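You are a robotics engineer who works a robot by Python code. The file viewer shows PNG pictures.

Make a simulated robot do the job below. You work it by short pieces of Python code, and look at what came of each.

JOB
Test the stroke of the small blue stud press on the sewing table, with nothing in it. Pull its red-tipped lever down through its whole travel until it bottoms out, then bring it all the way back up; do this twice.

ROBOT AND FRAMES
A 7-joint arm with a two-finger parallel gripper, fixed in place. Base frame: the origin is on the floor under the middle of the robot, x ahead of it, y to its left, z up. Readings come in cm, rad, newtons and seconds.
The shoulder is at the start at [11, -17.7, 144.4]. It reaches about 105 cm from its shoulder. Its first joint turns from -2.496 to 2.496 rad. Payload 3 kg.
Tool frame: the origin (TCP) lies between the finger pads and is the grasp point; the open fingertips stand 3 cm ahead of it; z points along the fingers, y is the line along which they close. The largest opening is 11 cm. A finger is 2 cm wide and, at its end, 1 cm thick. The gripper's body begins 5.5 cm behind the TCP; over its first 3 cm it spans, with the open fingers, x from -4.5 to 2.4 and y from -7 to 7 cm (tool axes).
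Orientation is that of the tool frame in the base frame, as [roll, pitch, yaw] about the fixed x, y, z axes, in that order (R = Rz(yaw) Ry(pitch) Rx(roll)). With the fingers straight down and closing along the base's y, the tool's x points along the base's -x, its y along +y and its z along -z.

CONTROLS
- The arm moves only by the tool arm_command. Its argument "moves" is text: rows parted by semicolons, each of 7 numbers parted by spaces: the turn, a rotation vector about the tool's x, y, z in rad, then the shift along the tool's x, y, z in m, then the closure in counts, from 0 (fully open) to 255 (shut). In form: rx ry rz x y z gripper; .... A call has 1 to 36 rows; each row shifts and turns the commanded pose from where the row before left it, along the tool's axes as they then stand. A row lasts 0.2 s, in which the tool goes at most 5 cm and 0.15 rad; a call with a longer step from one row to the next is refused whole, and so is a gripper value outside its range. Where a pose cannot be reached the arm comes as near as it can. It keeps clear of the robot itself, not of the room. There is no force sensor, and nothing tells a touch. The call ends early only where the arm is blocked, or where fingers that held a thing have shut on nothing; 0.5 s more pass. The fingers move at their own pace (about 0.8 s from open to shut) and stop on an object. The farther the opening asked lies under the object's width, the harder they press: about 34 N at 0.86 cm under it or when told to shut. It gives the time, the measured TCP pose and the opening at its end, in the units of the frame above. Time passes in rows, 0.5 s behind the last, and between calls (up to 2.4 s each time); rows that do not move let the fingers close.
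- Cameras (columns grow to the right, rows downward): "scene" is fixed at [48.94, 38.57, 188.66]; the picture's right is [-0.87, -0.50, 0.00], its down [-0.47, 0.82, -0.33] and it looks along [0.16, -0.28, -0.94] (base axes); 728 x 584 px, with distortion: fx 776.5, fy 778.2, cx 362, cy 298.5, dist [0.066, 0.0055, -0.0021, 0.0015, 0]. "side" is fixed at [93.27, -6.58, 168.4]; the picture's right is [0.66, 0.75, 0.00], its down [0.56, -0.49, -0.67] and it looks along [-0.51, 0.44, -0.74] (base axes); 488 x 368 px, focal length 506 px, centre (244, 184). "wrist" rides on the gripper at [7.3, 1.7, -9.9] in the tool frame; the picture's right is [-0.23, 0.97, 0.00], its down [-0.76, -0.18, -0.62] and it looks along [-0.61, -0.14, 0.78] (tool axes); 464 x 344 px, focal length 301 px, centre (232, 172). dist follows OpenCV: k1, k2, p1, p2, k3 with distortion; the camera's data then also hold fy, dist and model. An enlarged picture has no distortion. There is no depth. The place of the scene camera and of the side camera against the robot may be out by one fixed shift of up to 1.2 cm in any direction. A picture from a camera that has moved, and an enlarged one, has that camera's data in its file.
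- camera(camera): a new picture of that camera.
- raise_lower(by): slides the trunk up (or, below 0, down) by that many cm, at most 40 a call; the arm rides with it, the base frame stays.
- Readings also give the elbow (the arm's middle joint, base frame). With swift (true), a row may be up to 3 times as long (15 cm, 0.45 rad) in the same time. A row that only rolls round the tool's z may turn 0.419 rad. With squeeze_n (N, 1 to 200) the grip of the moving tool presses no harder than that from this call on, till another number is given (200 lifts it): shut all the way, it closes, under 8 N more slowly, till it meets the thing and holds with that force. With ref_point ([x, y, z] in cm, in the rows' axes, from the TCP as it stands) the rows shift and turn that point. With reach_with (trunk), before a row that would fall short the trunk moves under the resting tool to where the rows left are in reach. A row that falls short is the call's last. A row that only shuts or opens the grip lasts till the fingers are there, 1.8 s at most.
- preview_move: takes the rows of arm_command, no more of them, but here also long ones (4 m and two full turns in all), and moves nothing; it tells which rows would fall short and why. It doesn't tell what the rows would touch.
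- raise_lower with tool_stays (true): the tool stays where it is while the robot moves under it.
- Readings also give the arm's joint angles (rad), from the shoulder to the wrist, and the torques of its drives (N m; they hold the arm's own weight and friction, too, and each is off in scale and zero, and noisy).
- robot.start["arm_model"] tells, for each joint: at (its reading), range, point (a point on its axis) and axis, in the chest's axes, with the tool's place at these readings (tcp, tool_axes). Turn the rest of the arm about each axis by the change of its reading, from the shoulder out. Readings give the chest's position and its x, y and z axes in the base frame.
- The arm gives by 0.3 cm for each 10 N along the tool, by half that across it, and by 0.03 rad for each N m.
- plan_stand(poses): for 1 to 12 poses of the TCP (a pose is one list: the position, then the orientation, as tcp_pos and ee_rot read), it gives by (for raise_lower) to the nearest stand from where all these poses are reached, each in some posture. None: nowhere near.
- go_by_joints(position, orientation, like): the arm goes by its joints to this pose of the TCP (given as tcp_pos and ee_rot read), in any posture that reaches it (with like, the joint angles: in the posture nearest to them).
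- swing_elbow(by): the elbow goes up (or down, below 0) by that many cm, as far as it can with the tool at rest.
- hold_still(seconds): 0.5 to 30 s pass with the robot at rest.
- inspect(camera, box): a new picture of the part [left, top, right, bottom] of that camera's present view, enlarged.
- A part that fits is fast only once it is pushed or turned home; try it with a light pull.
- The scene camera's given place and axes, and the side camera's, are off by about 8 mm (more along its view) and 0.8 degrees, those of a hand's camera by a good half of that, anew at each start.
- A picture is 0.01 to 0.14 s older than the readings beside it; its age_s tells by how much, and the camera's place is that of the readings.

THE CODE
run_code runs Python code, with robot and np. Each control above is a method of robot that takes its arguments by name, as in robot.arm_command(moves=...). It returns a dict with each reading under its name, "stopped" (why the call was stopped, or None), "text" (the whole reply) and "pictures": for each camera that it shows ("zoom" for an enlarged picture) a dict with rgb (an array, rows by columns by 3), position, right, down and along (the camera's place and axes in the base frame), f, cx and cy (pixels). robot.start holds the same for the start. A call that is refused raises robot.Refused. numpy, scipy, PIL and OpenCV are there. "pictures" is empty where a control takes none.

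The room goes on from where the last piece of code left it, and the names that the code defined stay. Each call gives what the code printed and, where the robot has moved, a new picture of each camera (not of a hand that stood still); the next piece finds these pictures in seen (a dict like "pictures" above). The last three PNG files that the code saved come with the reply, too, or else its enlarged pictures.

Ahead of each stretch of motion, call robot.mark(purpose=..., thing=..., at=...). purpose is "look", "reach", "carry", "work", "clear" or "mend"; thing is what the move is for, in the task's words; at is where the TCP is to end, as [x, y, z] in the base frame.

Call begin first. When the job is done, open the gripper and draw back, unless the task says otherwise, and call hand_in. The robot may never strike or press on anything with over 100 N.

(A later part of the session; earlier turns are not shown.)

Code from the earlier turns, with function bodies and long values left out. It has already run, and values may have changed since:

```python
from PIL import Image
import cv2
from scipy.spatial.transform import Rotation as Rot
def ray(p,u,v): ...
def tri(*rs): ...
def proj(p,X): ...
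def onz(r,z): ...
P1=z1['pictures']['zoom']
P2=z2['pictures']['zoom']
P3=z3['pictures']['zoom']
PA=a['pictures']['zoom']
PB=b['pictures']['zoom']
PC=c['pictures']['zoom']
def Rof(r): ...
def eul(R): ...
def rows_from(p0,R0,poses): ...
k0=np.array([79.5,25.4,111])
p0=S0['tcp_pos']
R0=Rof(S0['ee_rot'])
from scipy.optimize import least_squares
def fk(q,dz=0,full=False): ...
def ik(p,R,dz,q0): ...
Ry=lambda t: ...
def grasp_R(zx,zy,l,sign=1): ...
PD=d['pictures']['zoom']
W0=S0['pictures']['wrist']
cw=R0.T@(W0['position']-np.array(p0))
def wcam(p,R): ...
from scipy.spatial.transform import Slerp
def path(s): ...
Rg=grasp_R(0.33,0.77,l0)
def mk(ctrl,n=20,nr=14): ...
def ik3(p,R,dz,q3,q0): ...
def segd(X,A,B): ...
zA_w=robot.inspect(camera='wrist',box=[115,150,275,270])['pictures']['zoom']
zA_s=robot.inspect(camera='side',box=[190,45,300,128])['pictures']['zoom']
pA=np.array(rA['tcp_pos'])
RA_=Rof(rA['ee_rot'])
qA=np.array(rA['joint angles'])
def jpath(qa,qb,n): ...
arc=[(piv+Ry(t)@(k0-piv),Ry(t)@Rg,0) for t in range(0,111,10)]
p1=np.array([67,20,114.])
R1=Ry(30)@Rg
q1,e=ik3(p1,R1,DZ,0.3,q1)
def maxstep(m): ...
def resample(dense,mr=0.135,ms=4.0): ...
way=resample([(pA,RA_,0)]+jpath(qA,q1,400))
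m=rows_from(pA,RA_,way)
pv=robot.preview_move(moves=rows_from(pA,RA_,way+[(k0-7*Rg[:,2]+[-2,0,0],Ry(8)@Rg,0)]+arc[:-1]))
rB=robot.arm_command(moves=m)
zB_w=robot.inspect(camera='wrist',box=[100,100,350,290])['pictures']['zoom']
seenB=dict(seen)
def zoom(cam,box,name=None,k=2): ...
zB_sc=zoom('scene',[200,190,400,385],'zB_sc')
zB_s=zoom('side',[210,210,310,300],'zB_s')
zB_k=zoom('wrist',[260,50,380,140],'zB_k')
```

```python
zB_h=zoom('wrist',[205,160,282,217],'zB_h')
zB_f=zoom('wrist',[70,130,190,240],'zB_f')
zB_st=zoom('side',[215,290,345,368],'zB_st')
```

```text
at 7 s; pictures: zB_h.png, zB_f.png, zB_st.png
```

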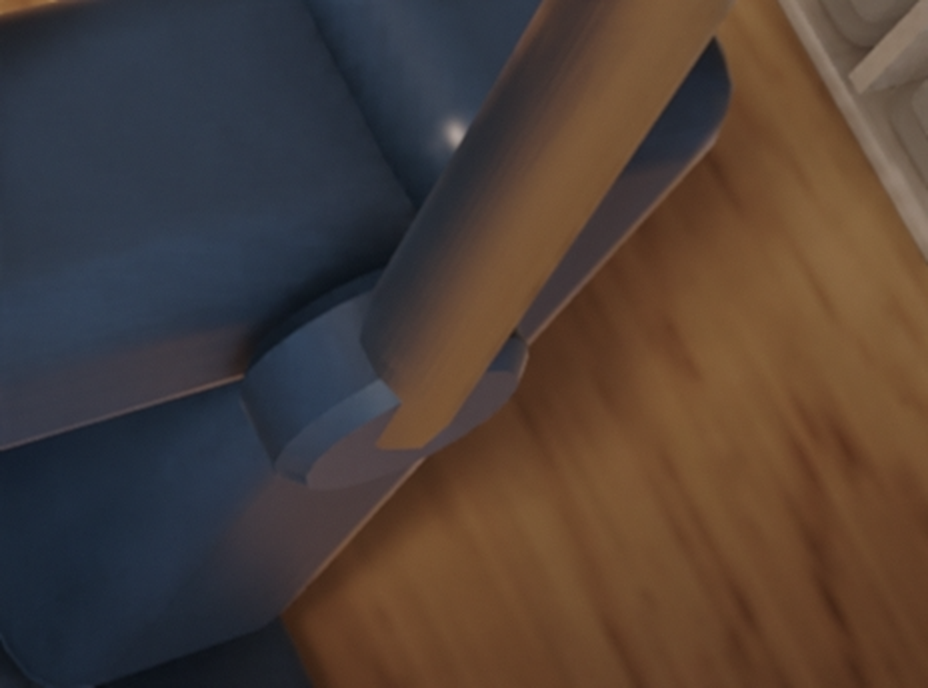

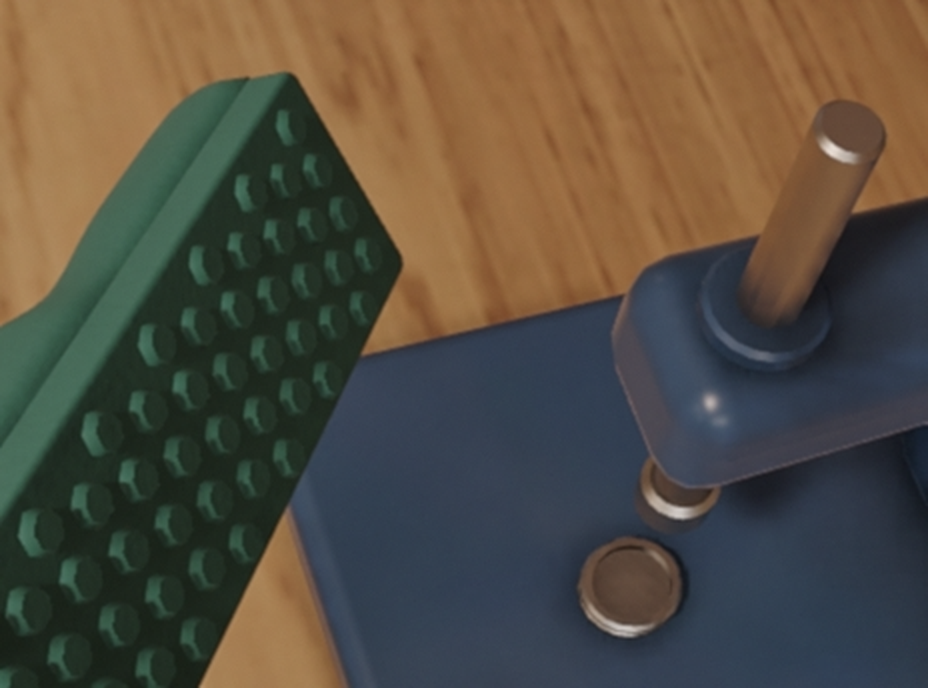

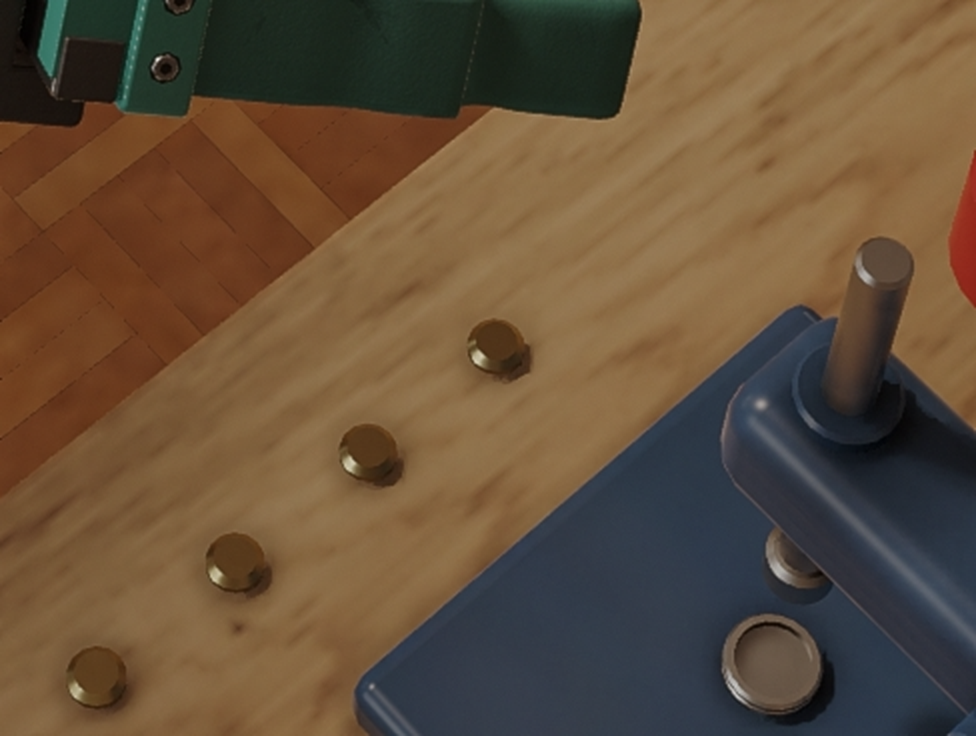

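```python
pB=np.array(rB['tcp_pos']);RB_=Rof(rB['ee_rot'])
T0=(np.array(p0),R0);TA=(pA,RA_);TB=(pB,RB_)
# (camera kind, picture, scale, name, uv, toolpose)
OB=[]
def add(kind,P,k,d,T=None):
    for n,uv in d.items(): OB.append((kind,P,n,np.array(uv,float)/k,T))
add('scene',zB_sc,2,{'f++':(309,476),'f+-':(660,1016),'f--':(665,972),'so+':(833,282),'si+':(898,391),'si-':(1051,647),'so-':(1113,749),'ram':(146,1088),'boltR':(75,853),'st1':(966,1104)},TB)
add('side',zB_s,2,{'f+-':(570,236),'f--':(548,341),'so-':(69,112),'si-':(94,149),'si+':(160,249),'so+':(191,296)},TB)
add('side',PD,1,{'f++':(322,187),'f-+':(355,209)},T0)
add('side',zA_s,1,{'f++':(315,191),'f-+':(346,212)},TA)
add('wrist',zB_k,2,{'f++':(620,325),'f-+':(623,612),'knob':(428,170)},TB)
add('wrist',zB_f,2,{'f+-':(293,73),'f--':(402,264),'ram':(850,127),'die':(632,582)},TB)
add('wrist',W0,3,{'so+':(1305,808),'si+':(911,853),'si-':(128,944)},T0)
add('scene',PA,1,{'knob':(272,153),'boltR':(454,368)})
add('side',P2,1,{'knob':(322,103)})
add('side',zB_st,2,{'ram':(884,260),'die':(772,659),'st1':(97,671),'st2':(236,556),'st3':(368,447),'st4':(496,342)})
add('scene',P1,1,{'die':(411,371),'st2':(664,362),'st3':(620,434),'st4':(575,508),'boltL':(181,369)})
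add('wrist',P3,1,{'die':(209,133),'st1':(35,43),'st2':(86,33),'st3':(138,23),'st4':(192,13)})
add('wrist',zA_w,1,{'die':(270,209),'st1':(54,104),'st2':(118,93),'st3':(182,81),'st4':(248,70)})
add('wrist',zB_w,3,{'boltR':(731,745)});add('wrist',PC,1,{'boltL':(399,89)})
WP={'knob':[79.3,25.4,113],'ram':[75,28.5,100],'die':[75,28.5,80],'st1':[64,20,78],'st2':[64,23,78],'st3':[64,27,78],'st4':[64,30,78],'boltR':[86,23,79],'boltL':[86,35,79]}
KI={'scene':0,'side':6,'wrist':12}
def corr(kind,P,x):
    c=x[KI[kind]:KI[kind]+6];C=np.c_[P['right'],P['down'],P['along']]
    C2=C@Rot.from_rotvec(c[3:]).as_matrix()
    Q=dict(P);Q.update(position=P['position']+C@c[:3],right=C2[:,0],down=C2[:,1],along=C2[:,2]);return Q
def solve():
    names=list(WP)
    def pt(n,x,T):
        g=x[18:25];sg=lambda ch:1 if ch=='+' else -1
        if n in names: i=25+3*names.index(n);return x[i:i+3]
        if n[0]=='f': v=[sg(n[1])*g[0],sg(n[2])*g[1],g[2]]
        else: v=[g[3],sg(n[2])*(g[4] if n[1]=='o' else g[5]),g[6]]
        return T[0]+T[1]@v
    def res(x,show=False):
        out=[]
        for kind,P,n,uv,T in OB:
            Q=corr(kind,P,x);X=pt(n,x,T);dist=np.linalg.norm(X-Q['position'])
            e=(proj(Q,X)-uv)/P['f']*dist
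            sig=0.05 if kind!='wrist' else 0.03+0.002*dist
            if show and np.abs(e).max()>0.1: print(kind,n,e)
            out+=list(e/sig)
        out+=list(x[0:3]/1.0)+list(x[3:6]/0.012)+list(x[6:9]/1.0)+list(x[9:12]/0.012)+list(x[12:15]/0.4)+list(x[15:18]/0.007)
        out+=list((x[18:21]-[1,5.5,3])/0.08)
        return np.array(out)
    x0=np.r_[np.zeros(18),1,5.5,3,2.3,4.8,2.6,-6.5,np.ravel([WP[n] for n in names])]
    s=least_squares(res,x0,loss='soft_l1');res(s.x,True);print('cost',s.cost,len(s.fun))
    print(s.x[:18].reshape(3,6)*[1,1,1,57.3,57.3,57.3],s.x[18:25])
    return s.x,{n:pt(n,s.x,None) for n in names}
XC,PT=solve()
for n,v in PT.items(): print(n,v)
# lever axis from the rod's middle lines
def plane(kind,P,k,a,b):
    Q=corr(kind,P,XC);o,d1=ray(Q,a[0]/k,a[1]/k);_,d2=ray(Q,b[0]/k,b[1]/k);d=d1+d2;d/=np.linalg.norm(d)
    n=np.cross(d,PT['knob']-o);return n/np.linalg.norm(n)
N=np.array([plane('scene',PA,1,(340,388),(402,361)),plane('side',PB,1,(165,360),(213,362)),plane('wrist',zB_h,2,(385,268),(513,338))])
u,s_,vt=np.linalg.svd(N);ld=vt[-1]*np.sign(vt[-1][2]);print('lever dir',ld*100,s_)
o,dd=ray(corr('wrist',zB_h,XC),403/2,448/2)
print([ (o+dd*t).round(2) for t in (30,32,34,36,38)])
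print('hub',tri((o,dd),(PT['knob']+[0,-0.65,0],ld)))
Q=corr('scene',P1,XC)
cs=[onz(ray(Q,*uv),PT['boltR'][2]-0.3) for uv in ((306,141),(594,311),(431,563),(136,381))]
print(cs,[np.degrees(np.arctan2(*(cs[i]-cs[(i+1)%4])[1::-1])).round(1) for i in range(4)])
```

```text
scene f-- [ 0.01 -0.11]
wrist f++ [ 0.21 -0.04]
wrist f-+ [ 0.22 -0.01]
wrist knob [ 0.15 -0.01]
wrist f+- [0.18 0.05]
wrist f-- [0.22 0.04]
wrist st2 [-0.1   0.02]
wrist boltR [-0.17 -0.01]
cost 32.37505961650614 133
[[ 0.72 -0.8   0.9  -0.99  0.26 -0.97]
 [ 0.36 -0.65  0.13 -0.27  0.12 -0.87]
 [ 0.71 -0.31  0.57  0.16 -0.29  0.11]] [ 0.95  5.55  3.01  2.2   4.61  2.52 -6.37]
knob [ 78.47  26.06 112.87]
ram [ 73.97  29.18 100.13]
die [73.95 29.35 80.43]
st1 [63.03 17.41 78.34]
st2 [63.02 21.89 78.4 ]
st3 [63.01 26.36 78.41]
st4 [63.   30.85 78.43]
boltR [84.63 23.34 79.47]
boltL [84.35 35.42 80.43]
lever dir [-14.86  -0.7   98.89] [1.43 0.98 0.  ]
[array([76.94, 23.48, 99.07]), array([77.99, 23.97, 97.44]), array([79.04, 24.46, 95.81]), array([80.09, 24.95, 94.18]), array([81.14, 25.44, 92.55])]
hub (array([81.6 , 25.6 , 91.87]), [0.05, 0.05])
[array([86.27, 21.59, 79.17]), array([67.59, 21.55, 79.17]), array([67.79, 37.06, 79.17]), array([86.44, 37.15, 79.17])] [np.float64(0.1), np.float64(-90.7), np.float64(-179.7), np.float64(89.4)]
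at 7 s; pictures: none, as the robot has not moved
```

```python
VIEWS=[T0,TA,TB]
def vidx(kind,P,T):
    if kind=='wrist': return int(np.argmin([np.linalg.norm(t[0]+t[1]@cw-P['position']) for t in VIEWS]))
    if T is None: return None
    return int(np.argmin([np.linalg.norm(t[0]-T[0]) for t in VIEWS]))
def solve2(srot=0.004,spos=0.08):
    names=list(WP);nv=len(VIEWS);o=25+3*len(names)
    def vT(i,x):
        c=x[o+6*i:o+6*i+6];return VIEWS[i][0]+c[:3],Rot.from_rotvec(c[3:]).as_matrix()
    def cam(kind,P,x):
        Q=corr(kind,P,x)
        if kind=='wrist':
            i=vidx(kind,P,None);p,D=vT(i,x)
            Q.update(position=p+D@(Q['position']-VIEWS[i][0]),right=D@Q['right'],down=D@Q['down'],along=D@Q['along'])
        return Q
    def pt(n,x,i=None):
        g=x[18:25];sg=lambda ch:1 if ch=='+' else -1
        if n in names: j=25+3*names.index(n);return x[j:j+3]
        if n[0]=='f': v=[sg(n[1])*g[0],sg(n[2])*g[1],g[2]]
        else: v=[g[3],sg(n[2])*(g[4] if n[1]=='o' else g[5]),g[6]]
        p,D=vT(i,x);return p+D@VIEWS[i][1]@v
    def res(x,show=False):
        out=[]
        for kind,P,n,uv,T in OB:
            Q=cam(kind,P,x);X=pt(n,x,vidx(kind,P,T));dist=np.linalg.norm(X-Q['position'])
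            e=(proj(Q,X)-uv)/P['f']*dist
            sig=0.05 if kind!='wrist' else 0.03+0.001*dist
            if show and np.abs(e).max()>0.08: print(kind,n,e)
            out+=list(e/sig)
        out+=list(x[0:3]/1.0)+list(x[3:6]/0.012)+list(x[6:9]/1.0)+list(x[9:12]/0.012)+list(x[12:15]/0.5)+list(x[15:18]/0.008)
        out+=list((x[18:21]-[1,5.5,3])/0.08)
        out+=list((x[o:].reshape(nv,6)/([spos]*3+[srot]*3)).ravel())
        out+=[(pt('boltR',x)[2]-pt('boltL',x)[2])/0.03]+list((pt('ram',x)-pt('die',x))[:2]/0.03)+[(pt('st1',x)[2]-pt('st4',x)[2])/0.03]
        return np.array(out)
    x0=np.r_[XC[:25],np.ravel([PT.get(n,WP[n]) for n in names]),np.zeros(6*nv)]
    s=least_squares(res,x0,x_scale='jac');res(s.x,True);print('cost',s.cost,len(s.fun))
    print(s.x[:18].reshape(3,6)*[1,1,1,57.3,57.3,57.3],s.x[18:25]);print(s.x[o:].reshape(nv,6)*[1,1,1,57.3,57.3,57.3])
    return s.x,{n:pt(n,s.x) for n in names},(lambda kind,P:cam(kind,P,s.x))
XC,PT,CAM=solve2()
for n,v in PT.items(): print(n,v)
def plane(kind,P,k,a,b):
    Q=CAM(kind,P);o,d1=ray(Q,a[0]/k,a[1]/k);_,d2=ray(Q,b[0]/k,b[1]/k);d=d1+d2;d/=np.linalg.norm(d)
    n=np.cross(d,PT['knob']-o);return n/np.linalg.norm(n)
N=np.array([plane('scene',PA,1,(340,388),(402,361)),plane('side',PB,1,(165,360),(213,362)),plane('wrist',zB_h,2,(385,268),(513,338))])
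u,s_,vt=np.linalg.svd(N);ld=vt[-1]*np.sign(vt[-1][2]);print('lever dir',ld*100,s_)
print('hub',tri(ray(CAM('wrist',zB_h),403/2,448/2),(PT['knob']+[0,-0.65,0],ld)))
cs=[onz(ray(CAM('scene',P1),*uv),PT['boltR'][2]-0.3) for uv in ((306,141),(594,311),(431,563),(136,381))]
print(cs,[np.degrees(np.arctan2(*(cs[i]-cs[(i+1)%4])[1::-1])).round(1) for i in range(4)])
for P,T in ((W0,T0),(zA_w,TA),(zB_k,TB),(seenB['wrist'],TB)): print(T[1].T@(P['position']-T[0]),T[1].T@P['along']*100)
```

```text
scene f++ [0.   0.09]
scene so+ [-0.04 -0.08]
side f-- [-0.01 -0.09]
wrist f++ [ 0.11 -0.03]
wrist f-+ [ 0.11 -0.01]
wrist f+- [0.09 0.04]
wrist f-- [0.12 0.03]
wrist die [-0.1   0.04]
wrist boltL [-0.01 -0.08]
cost 49.81416400296937 155
[[ 0.8   0.08  0.27 -0.39  0.24 -0.78]
 [ 0.49 -0.82 -0.32 -0.41  0.03 -0.89]
 [ 0.71 -0.27  0.46  0.17  0.06  0.09]] [ 0.96  5.57  2.98  2.18  4.69  2.54 -6.45]
[[-0.02  0.    0.12 -0.46  0.03 -0.16]
 [-0.   -0.08 -0.   -0.45 -0.01 -0.25]
 [ 0.02  0.08 -0.12  0.15 -0.04 -0.15]]
knob [ 78.61  26.11 112.8 ]
ram [ 74.14  29.18 100.06]
die [74.16 29.19 80.5 ]
st1 [63.2  17.21 78.37]
st2 [63.19 21.72 78.38]
st3 [63.18 26.21 78.38]
st4 [63.18 30.72 78.38]
boltR [84.71 23.17 80.14]
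boltL [84.77 35.26 80.15]
lever dir [-15.22  -0.06  98.83] [1.43 0.98 0.  ]
hub (array([81.8 , 25.52, 91.94]), [0.06, 0.06])
[array([86.36, 21.43, 79.84]), array([67.66, 21.46, 79.84]), array([67.88, 36.96, 79.84]), array([86.52, 36.99, 79.84])] [np.float64(-0.1), np.float64(-90.8), np.float64(-179.9), np.float64(89.4)]
[ 7.34  1.8  -9.86] [-60.87 -13.94  78.11]
[ 7.29  1.72 -9.86] [-60.86 -13.76  78.14]
[ 7.45  1.47 -9.76] [-60.73 -14.1   78.19]
[ 7.45  1.47 -9.76] [-60.73 -14.1   78.19]
at 7 s; pictures: none, as the robot has not moved
```

```python
cw=np.array([7.32,1.69,-9.86])
CW=Rot.from_matrix([T[1].T@np.c_[P['right'],P['down'],P['along']] for P,T in ((W0,T0),(zA_w,TA),(zB_k,TB))]).mean().as_matrix()
def toolof(P):
    R=Rot.from_matrix(np.c_[P['right'],P['down'],P['along']]).as_matrix()@CW.T;return P['position']-R@cw,R
VIEWS=[toolof(W0),toolof(zA_w),toolof(zB_k)]
print([v[0] for v in VIEWS])
XC,PT,CAM=solve2(0.003,0.06)
for n,v in PT.items(): print(n,v)
N=np.array([plane('scene',PA,1,(340,388),(402,361)),plane('side',PB,1,(165,360),(213,362)),plane('wrist',zB_h,2,(385,268),(513,338))])
u,s_,vt=np.linalg.svd(N);ld=vt[-1]*np.sign(vt[-1][2]);print('lever dir',ld*100,s_)
hub,_=tri(ray(CAM('wrist',zB_h),403/2,448/2),(PT['knob']+[0,-0.6,0],ld));print('hub',hub,_)
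piv=np.array([hub[0],PT['knob'][1],hub[2]]);Lt=np.linalg.norm(PT['knob']-piv);print(Lt)
def circle(c,n,r):
    n=np.array(n,float);a=np.cross(n,[0.3,0.5,0.1]);a/=np.linalg.norm(a);b=np.cross(n,a)
    return [c+r*(np.cos(t)*a+np.sin(t)*b) for t in np.linspace(0,2*np.pi,40)]
def overlay(kind,P,curves,k=2):
    im=cv2.resize(P['rgb'],None,fx=k,fy=k,interpolation=cv2.INTER_CUBIC);Q=CAM(kind,P)
    for c in curves: cv2.polylines(im,[np.array([proj(Q,X)*k for X in c]).round().astype(np.int32)],False,(0,255,0),1)
    return im
cur=[circle(PT['knob']-ld*h,ld,r) for h,r in ((0,1.3),(0.3,1.6),(2.7,1.6))]+[circle(piv+[0,y,0],[0,1,0],r) for y,r in ((-0.6,1.5),(-0.3,1.8),(0.7,1.8),(1.0,1.5))]+[[piv,PT['knob']]]
Image.fromarray(overlay('scene',PA,cur)).save('o1.png')
Image.fromarray(np.hstack([overlay('wrist',zB_h,cur),overlay('wrist',zB_k,cur)])).save('o2.png')
ramxy=PT['ram'][:2]
for kind,P,uv in (('wrist',PC,(205,31)),('wrist',PC,(205,45)),('wrist',zB_f,(672/2,497/2)),('side',zB_st,(800/2,572/2))):
    print('punch',tri(ray(CAM(kind,P),*uv),(PT['ram'],np.array([0,0,1.]))))
```

```text
[array([ 37.55,  42.23, 122.39]), array([ 37.6 ,  42.34, 112.54]), array([ 66.88,  20.23, 113.98])]
cost 12.10382379126394 155
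[[ 0.51  0.34  0.72 -0.37  0.51 -0.83]
 [ 0.6  -1.17  0.28 -0.48 -0.04 -0.51]
 [ 0.73 -0.4   0.47  0.1  -0.56 -0.3 ]] [ 0.95  5.58  2.94  2.36  4.57  2.51 -6.43]
[[ 0.01  0.04  0.03  0.04 -0.01  0.03]
 [-0.   -0.03 -0.02 -0.06 -0.02  0.01]
 [-0.01 -0.01 -0.01  0.12 -0.06 -0.06]]
knob [ 78.27  26.21 112.9 ]
ram [ 73.77  29.2  100.21]
die [73.77 29.2  80.67]
st1 [62.84 17.29 78.7 ]
st2 [62.84 21.76 78.72]
st3 [62.84 26.21 78.69]
st4 [62.85 30.69 78.7 ]
boltR [84.17 23.23 80.47]
boltL [84.23 35.21 80.47]
lever dir [-14.63   0.04  98.92] [1.42 0.98 0.  ]
hub [81.31 25.63 92.18] [0.04, 0.04]
20.936920917731175
punch (array([73.77, 29.2 , 85.69]), [0.0, 0.0])
punch (array([73.78, 29.22, 86.47]), [0.02, 0.02])
punch (array([73.77, 29.21, 85.75]), [0.0, 0.0])
punch (array([73.81, 29.22, 85.61]), [0.04, 0.04])
at 7 s; pictures: o1.png, o2.png
```

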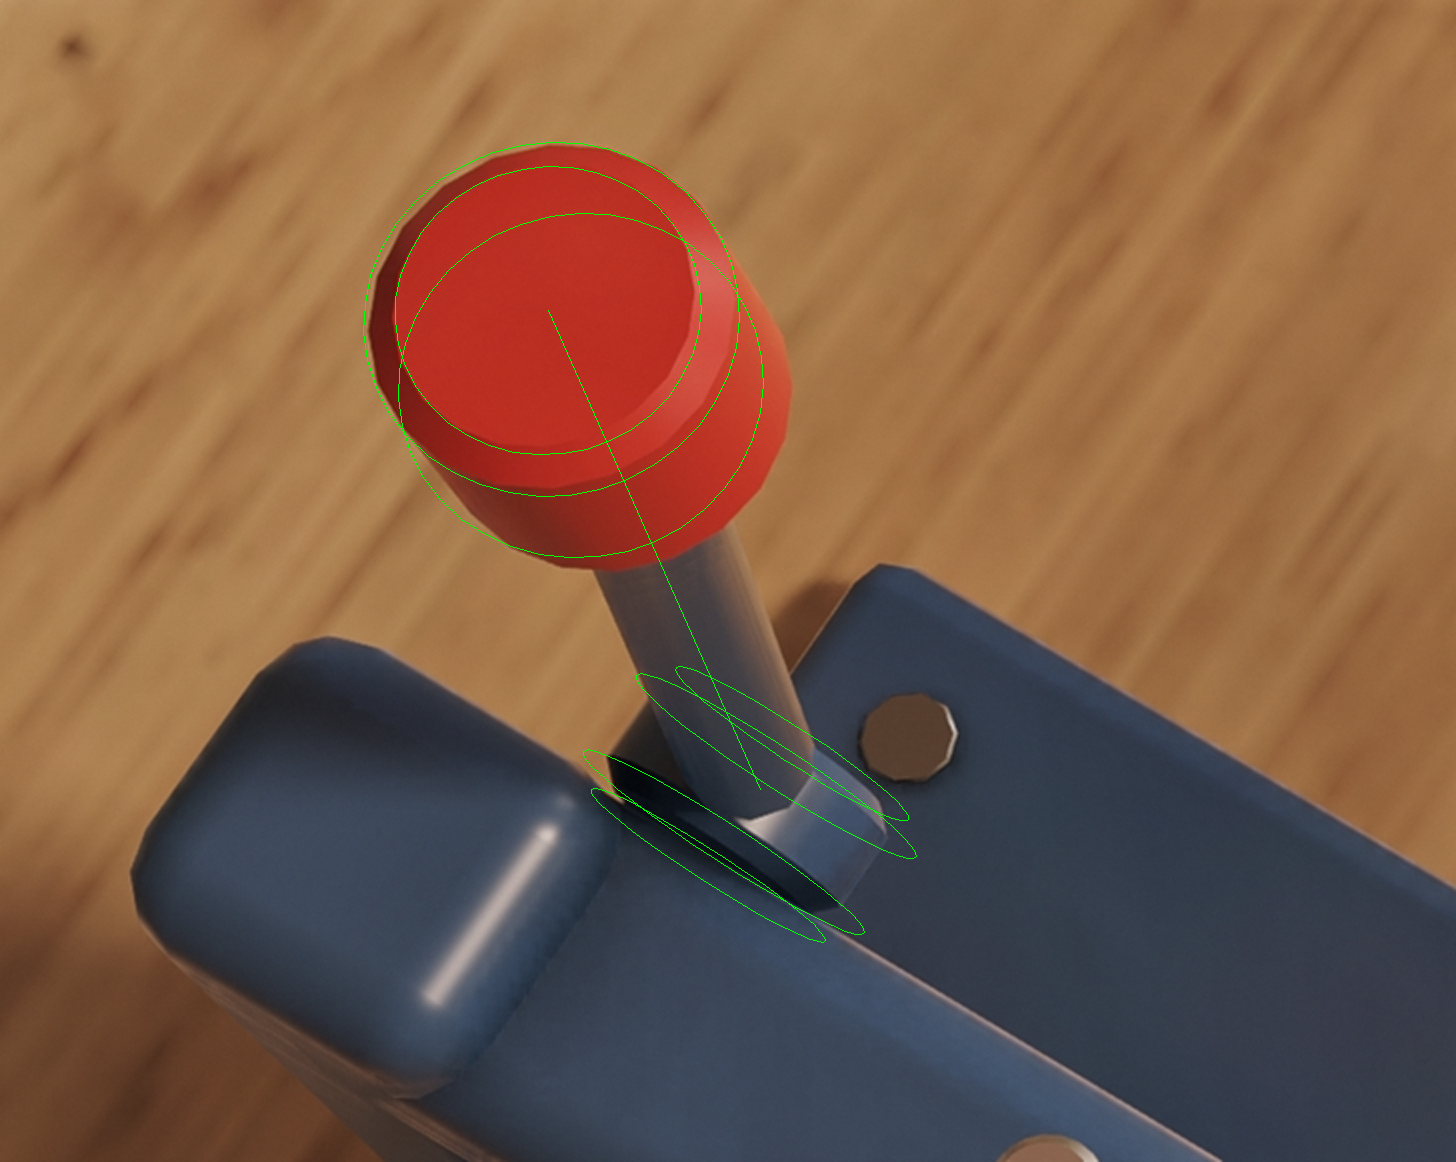

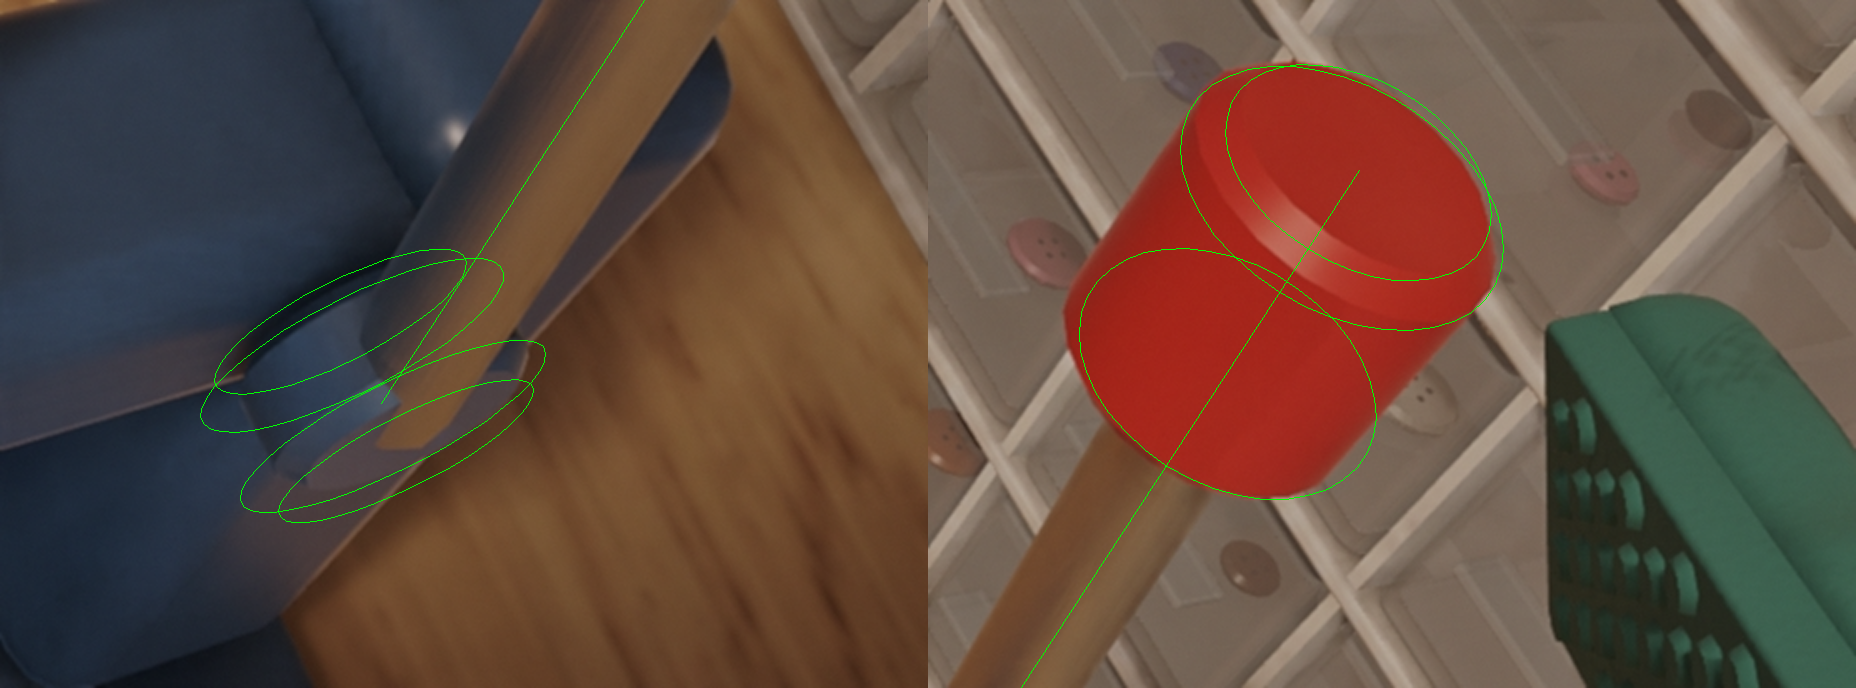

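```python
kc=PT['knob']-[0,0,1.5]
hc,er=tri(ray(CAM('scene',PA),746/2,796/2),ray(CAM('wrist',zB_h),386/2,370/2));print('hub centre',hc,er)
piv=np.array([hc[0],kc[1],hc[2]]);print(kc,np.linalg.norm(kc-piv),np.degrees(np.arctan2(piv[0]-kc[0],kc[2]-piv[2])))
up=np.array([0,0,1.])
cur=[circle(PT['knob']-up*h,up,r) for h,r in ((0,1.25),(0.3,1.55),(2.7,1.55))]+[circle(hc+[0,y,0],[0,1,0],r) for y,r in ((-0.7,1.25),(-0.45,1.5),(0.45,1.5),(0.7,1.25))]+[[piv,kc]]
Image.fromarray(overlay('scene',PA,cur)).save('o1.png')
Image.fromarray(np.hstack([overlay('wrist',zB_h,cur),overlay('wrist',zB_k,cur)])).save('o2.png')
Rg=grasp_R(0.28,0.78,up);print(Rg)
cmd=(p1.copy(),R1.copy())
g0=kc-1.0*Rg[:,2]
arc=[(piv+Ry(t)@(g0-piv),Ry(t)@Rg,0) for t in [0,-3]+list(range(5,111,5))]
print(robot.preview_move(moves=rows_from(*cmd,[(g0-4*Rg[:,2]+[-2,0,0],Ry(8)@Rg,0)]+arc))['text'])
print('knob in tool now',R1.T@(kc-p1))
```

```text
hub centre [81.25 26.4  92.62] [0.01, 0.01]
[ 78.27  26.21 111.4 ] 19.01005444997877 9.0153327521886
[[ 0.19  0.94  0.28]
 [ 0.53 -0.34  0.78]
 [ 0.83  0.   -0.56]]
every row is in reach
knob in tool now [-2.36  5.06 11.88]
at 7 s; pictures: scene, wrist, side, o1.png, o2.png
```

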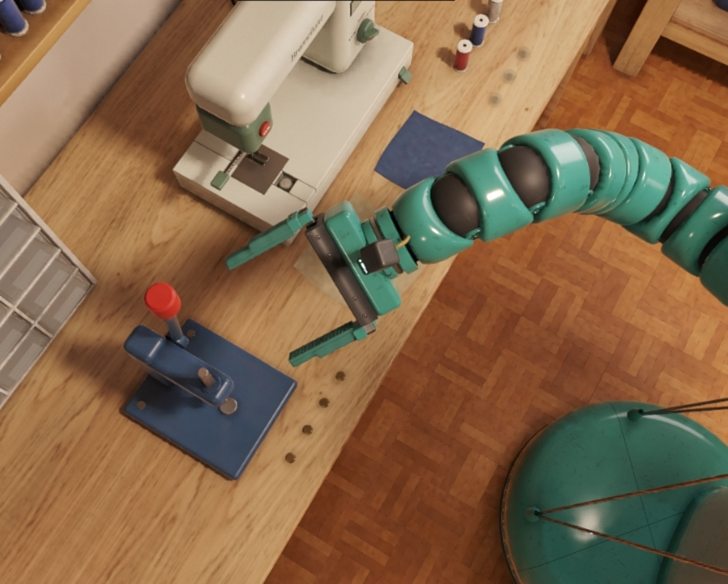

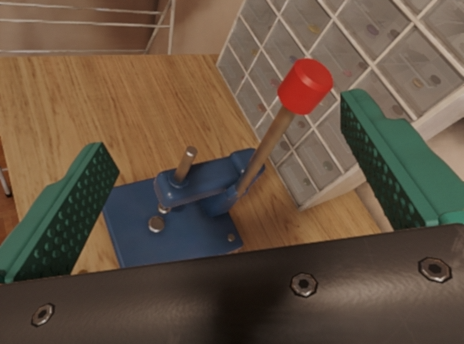

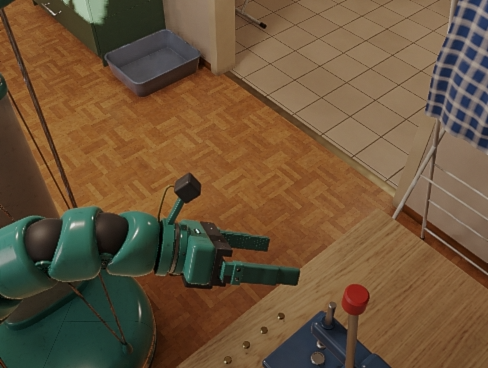

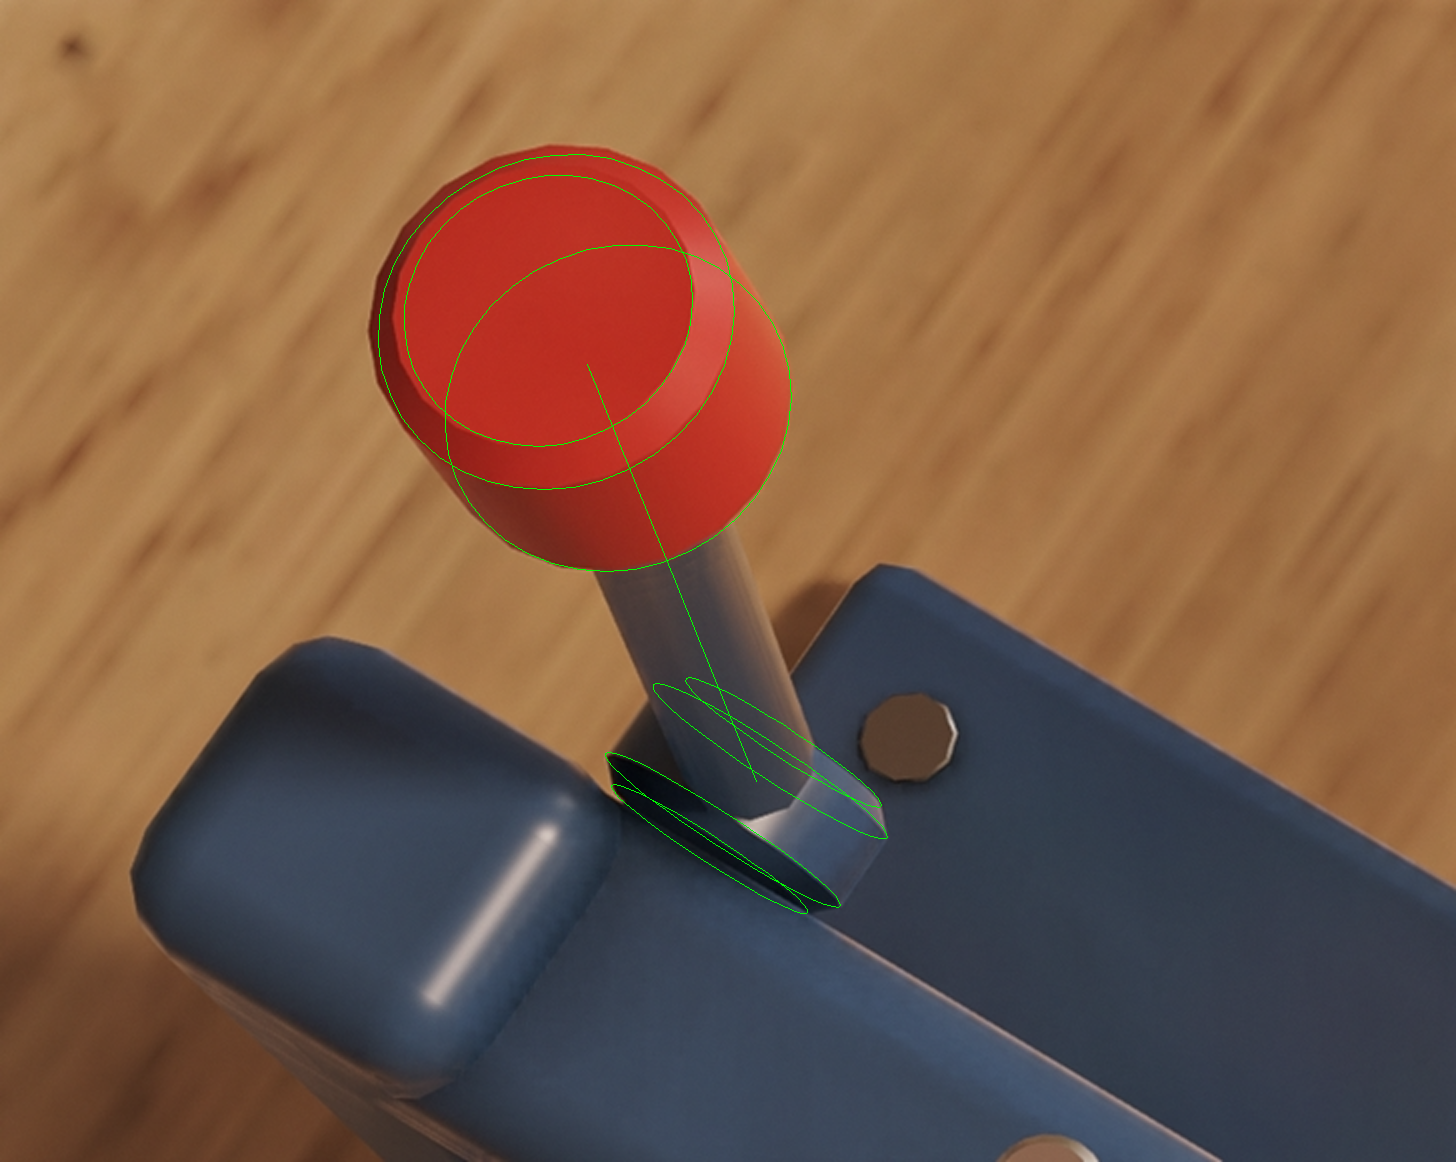

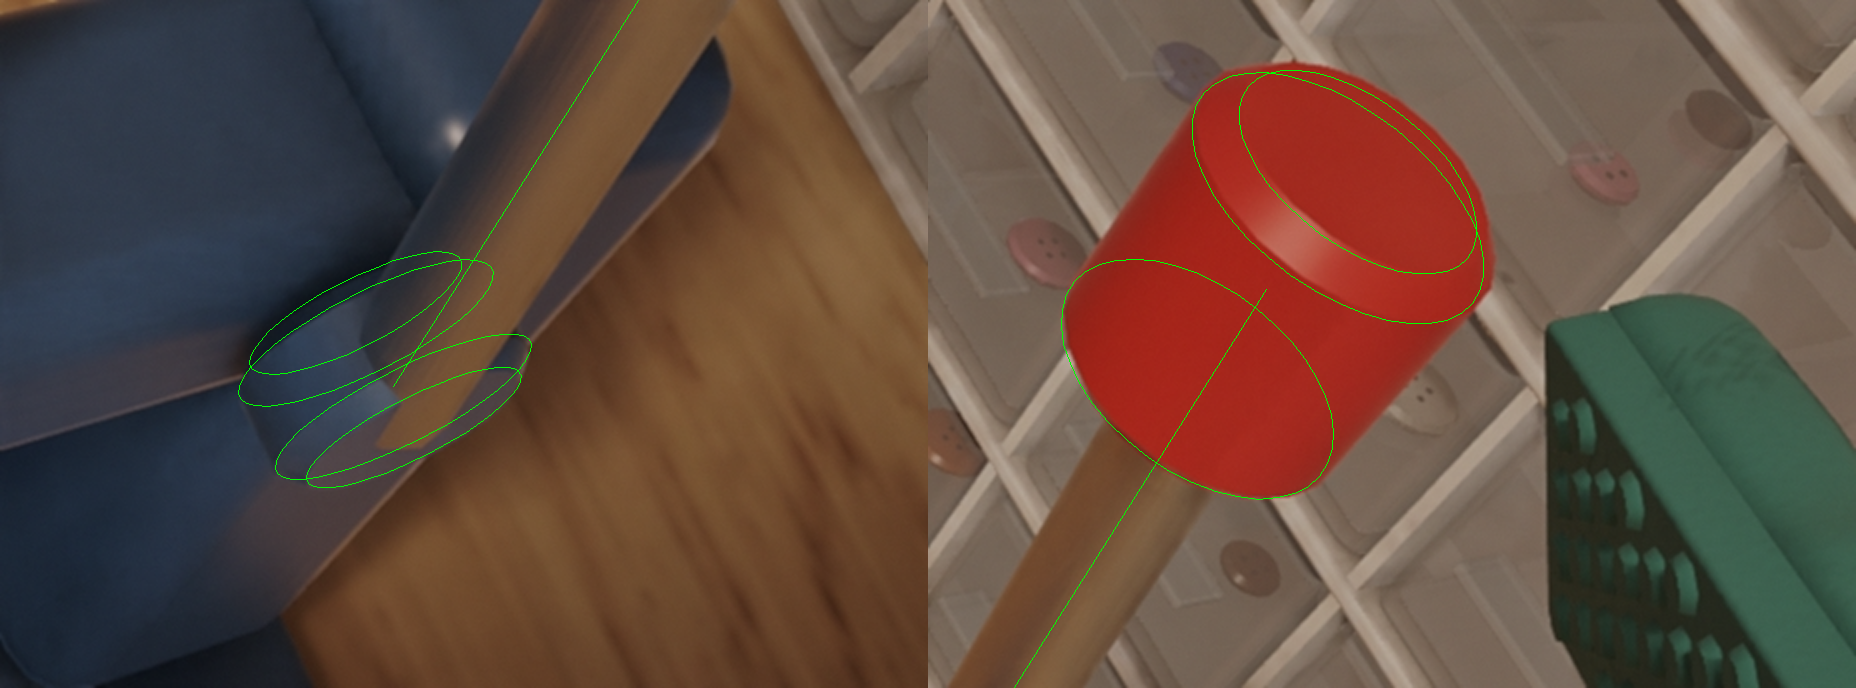

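```python
kc=np.array([78.3,26.2,111.4]);piv=np.array([81.27,26.2,92.58])
Rg=grasp_R(0.26,0.79,up);kt=np.array([0,0,0.6]);g0=kc-Rg@kt
pc,Rc=VIEWS[2]
k1=Rc.T@(kc-pc);sl=Slerp([0,1],Rot.from_matrix([Rc,Rg]))
way=[]
for s in (0.12,0.28,0.45,0.62,0.78,0.91,1.0):
    R=sl(min(1,s*1.15)).as_matrix();w=(1-s)**2.2
    k=np.array([k1[0]*w,k1[1]*w,k1[2]+(kt[2]-k1[2])*s]);way.append((kc-R@k,R,int(110*s)));print(k,way[-1][0],way[-1][2])
m=rows_from(pc,Rc,way);print(maxstep(m))
arc=[(piv+Ry(t)@(g0-piv),Ry(t)@Rg,110) for t in [-3]+list(range(5,101,5))]
pv=robot.preview_move(moves=rows_from(pc,Rc,way+arc))['text'];print(pv)
assert pv.startswith('every')
robot.mark(purpose='reach',thing='red-tipped lever of the stud press',at=[float(v) for v in g0])
rC=robot.arm_command(moves=m);print(rC['text']);print(g0,eul(Rg)*100)
zC_w=zoom('wrist',[100,70,360,263],'zC_w');zC_sc=zoom('scene',[110,240,250,360],'zC_sc');zC_s=zoom('side',[300,255,410,340],'zC_s')
print(toolof(zC_w)[0],eul(toolof(zC_w)[1])*100)
```

```text
[-1.95  4.02 10.4 ] [ 69.09  20.47 114.61] 13
[-1.26  2.58  8.62] [ 71.74  20.98 114.91] 30
[-0.69  1.43  6.72] [ 74.12  21.76 114.65] 49
[-0.31  0.63  4.83] [ 75.98  22.77 113.98] 68
[-0.09  0.19  3.05] [ 77.23  23.9  113.11] 85
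[-0.01  0.03  1.6 ] [ 77.86  24.95 112.3 ] 100
[-0.   0.   0.6] [ 78.14  25.73 111.73] 110
(np.float64(0.12304443587582496), np.float64(0.027218916216484448))
every row is in reach
clock: 8.9
tcp_pos: [78.16, 25.46, 111.78]
ee_rot: [3.134, -0.978, 1.257]
grip_width: 6.29
joint angles: [-0.803, 0.48, 0.328, 0.147, 0.901, -0.489, 2.25]
joint torques: [1.32, 16.94, 1.96, 5.49, 1.84, 0.49, -0.32]
elbow: [52.55, -0.12, 117.76]
joints allow a turn about the tool's z of: [1.047, -5.411]
trunk travel left (down, up): [-65.1, 23.9]
chest position: [0.32, 0.09, 125.92]
chest axes: [[1.0, 0.0, -0.0022], [0.0, 1.0, 0.0003], [0.0022, -0.0003, 1.0]]
[ 78.14  25.73 111.73] [314.16 -98.21 125.28]
[ 78.16  25.6  111.89] [313.83 -97.95 125.37]
at 9 s; pictures: scene, wrist, side, zC_w.png, zC_sc.png, zC_s.png
```

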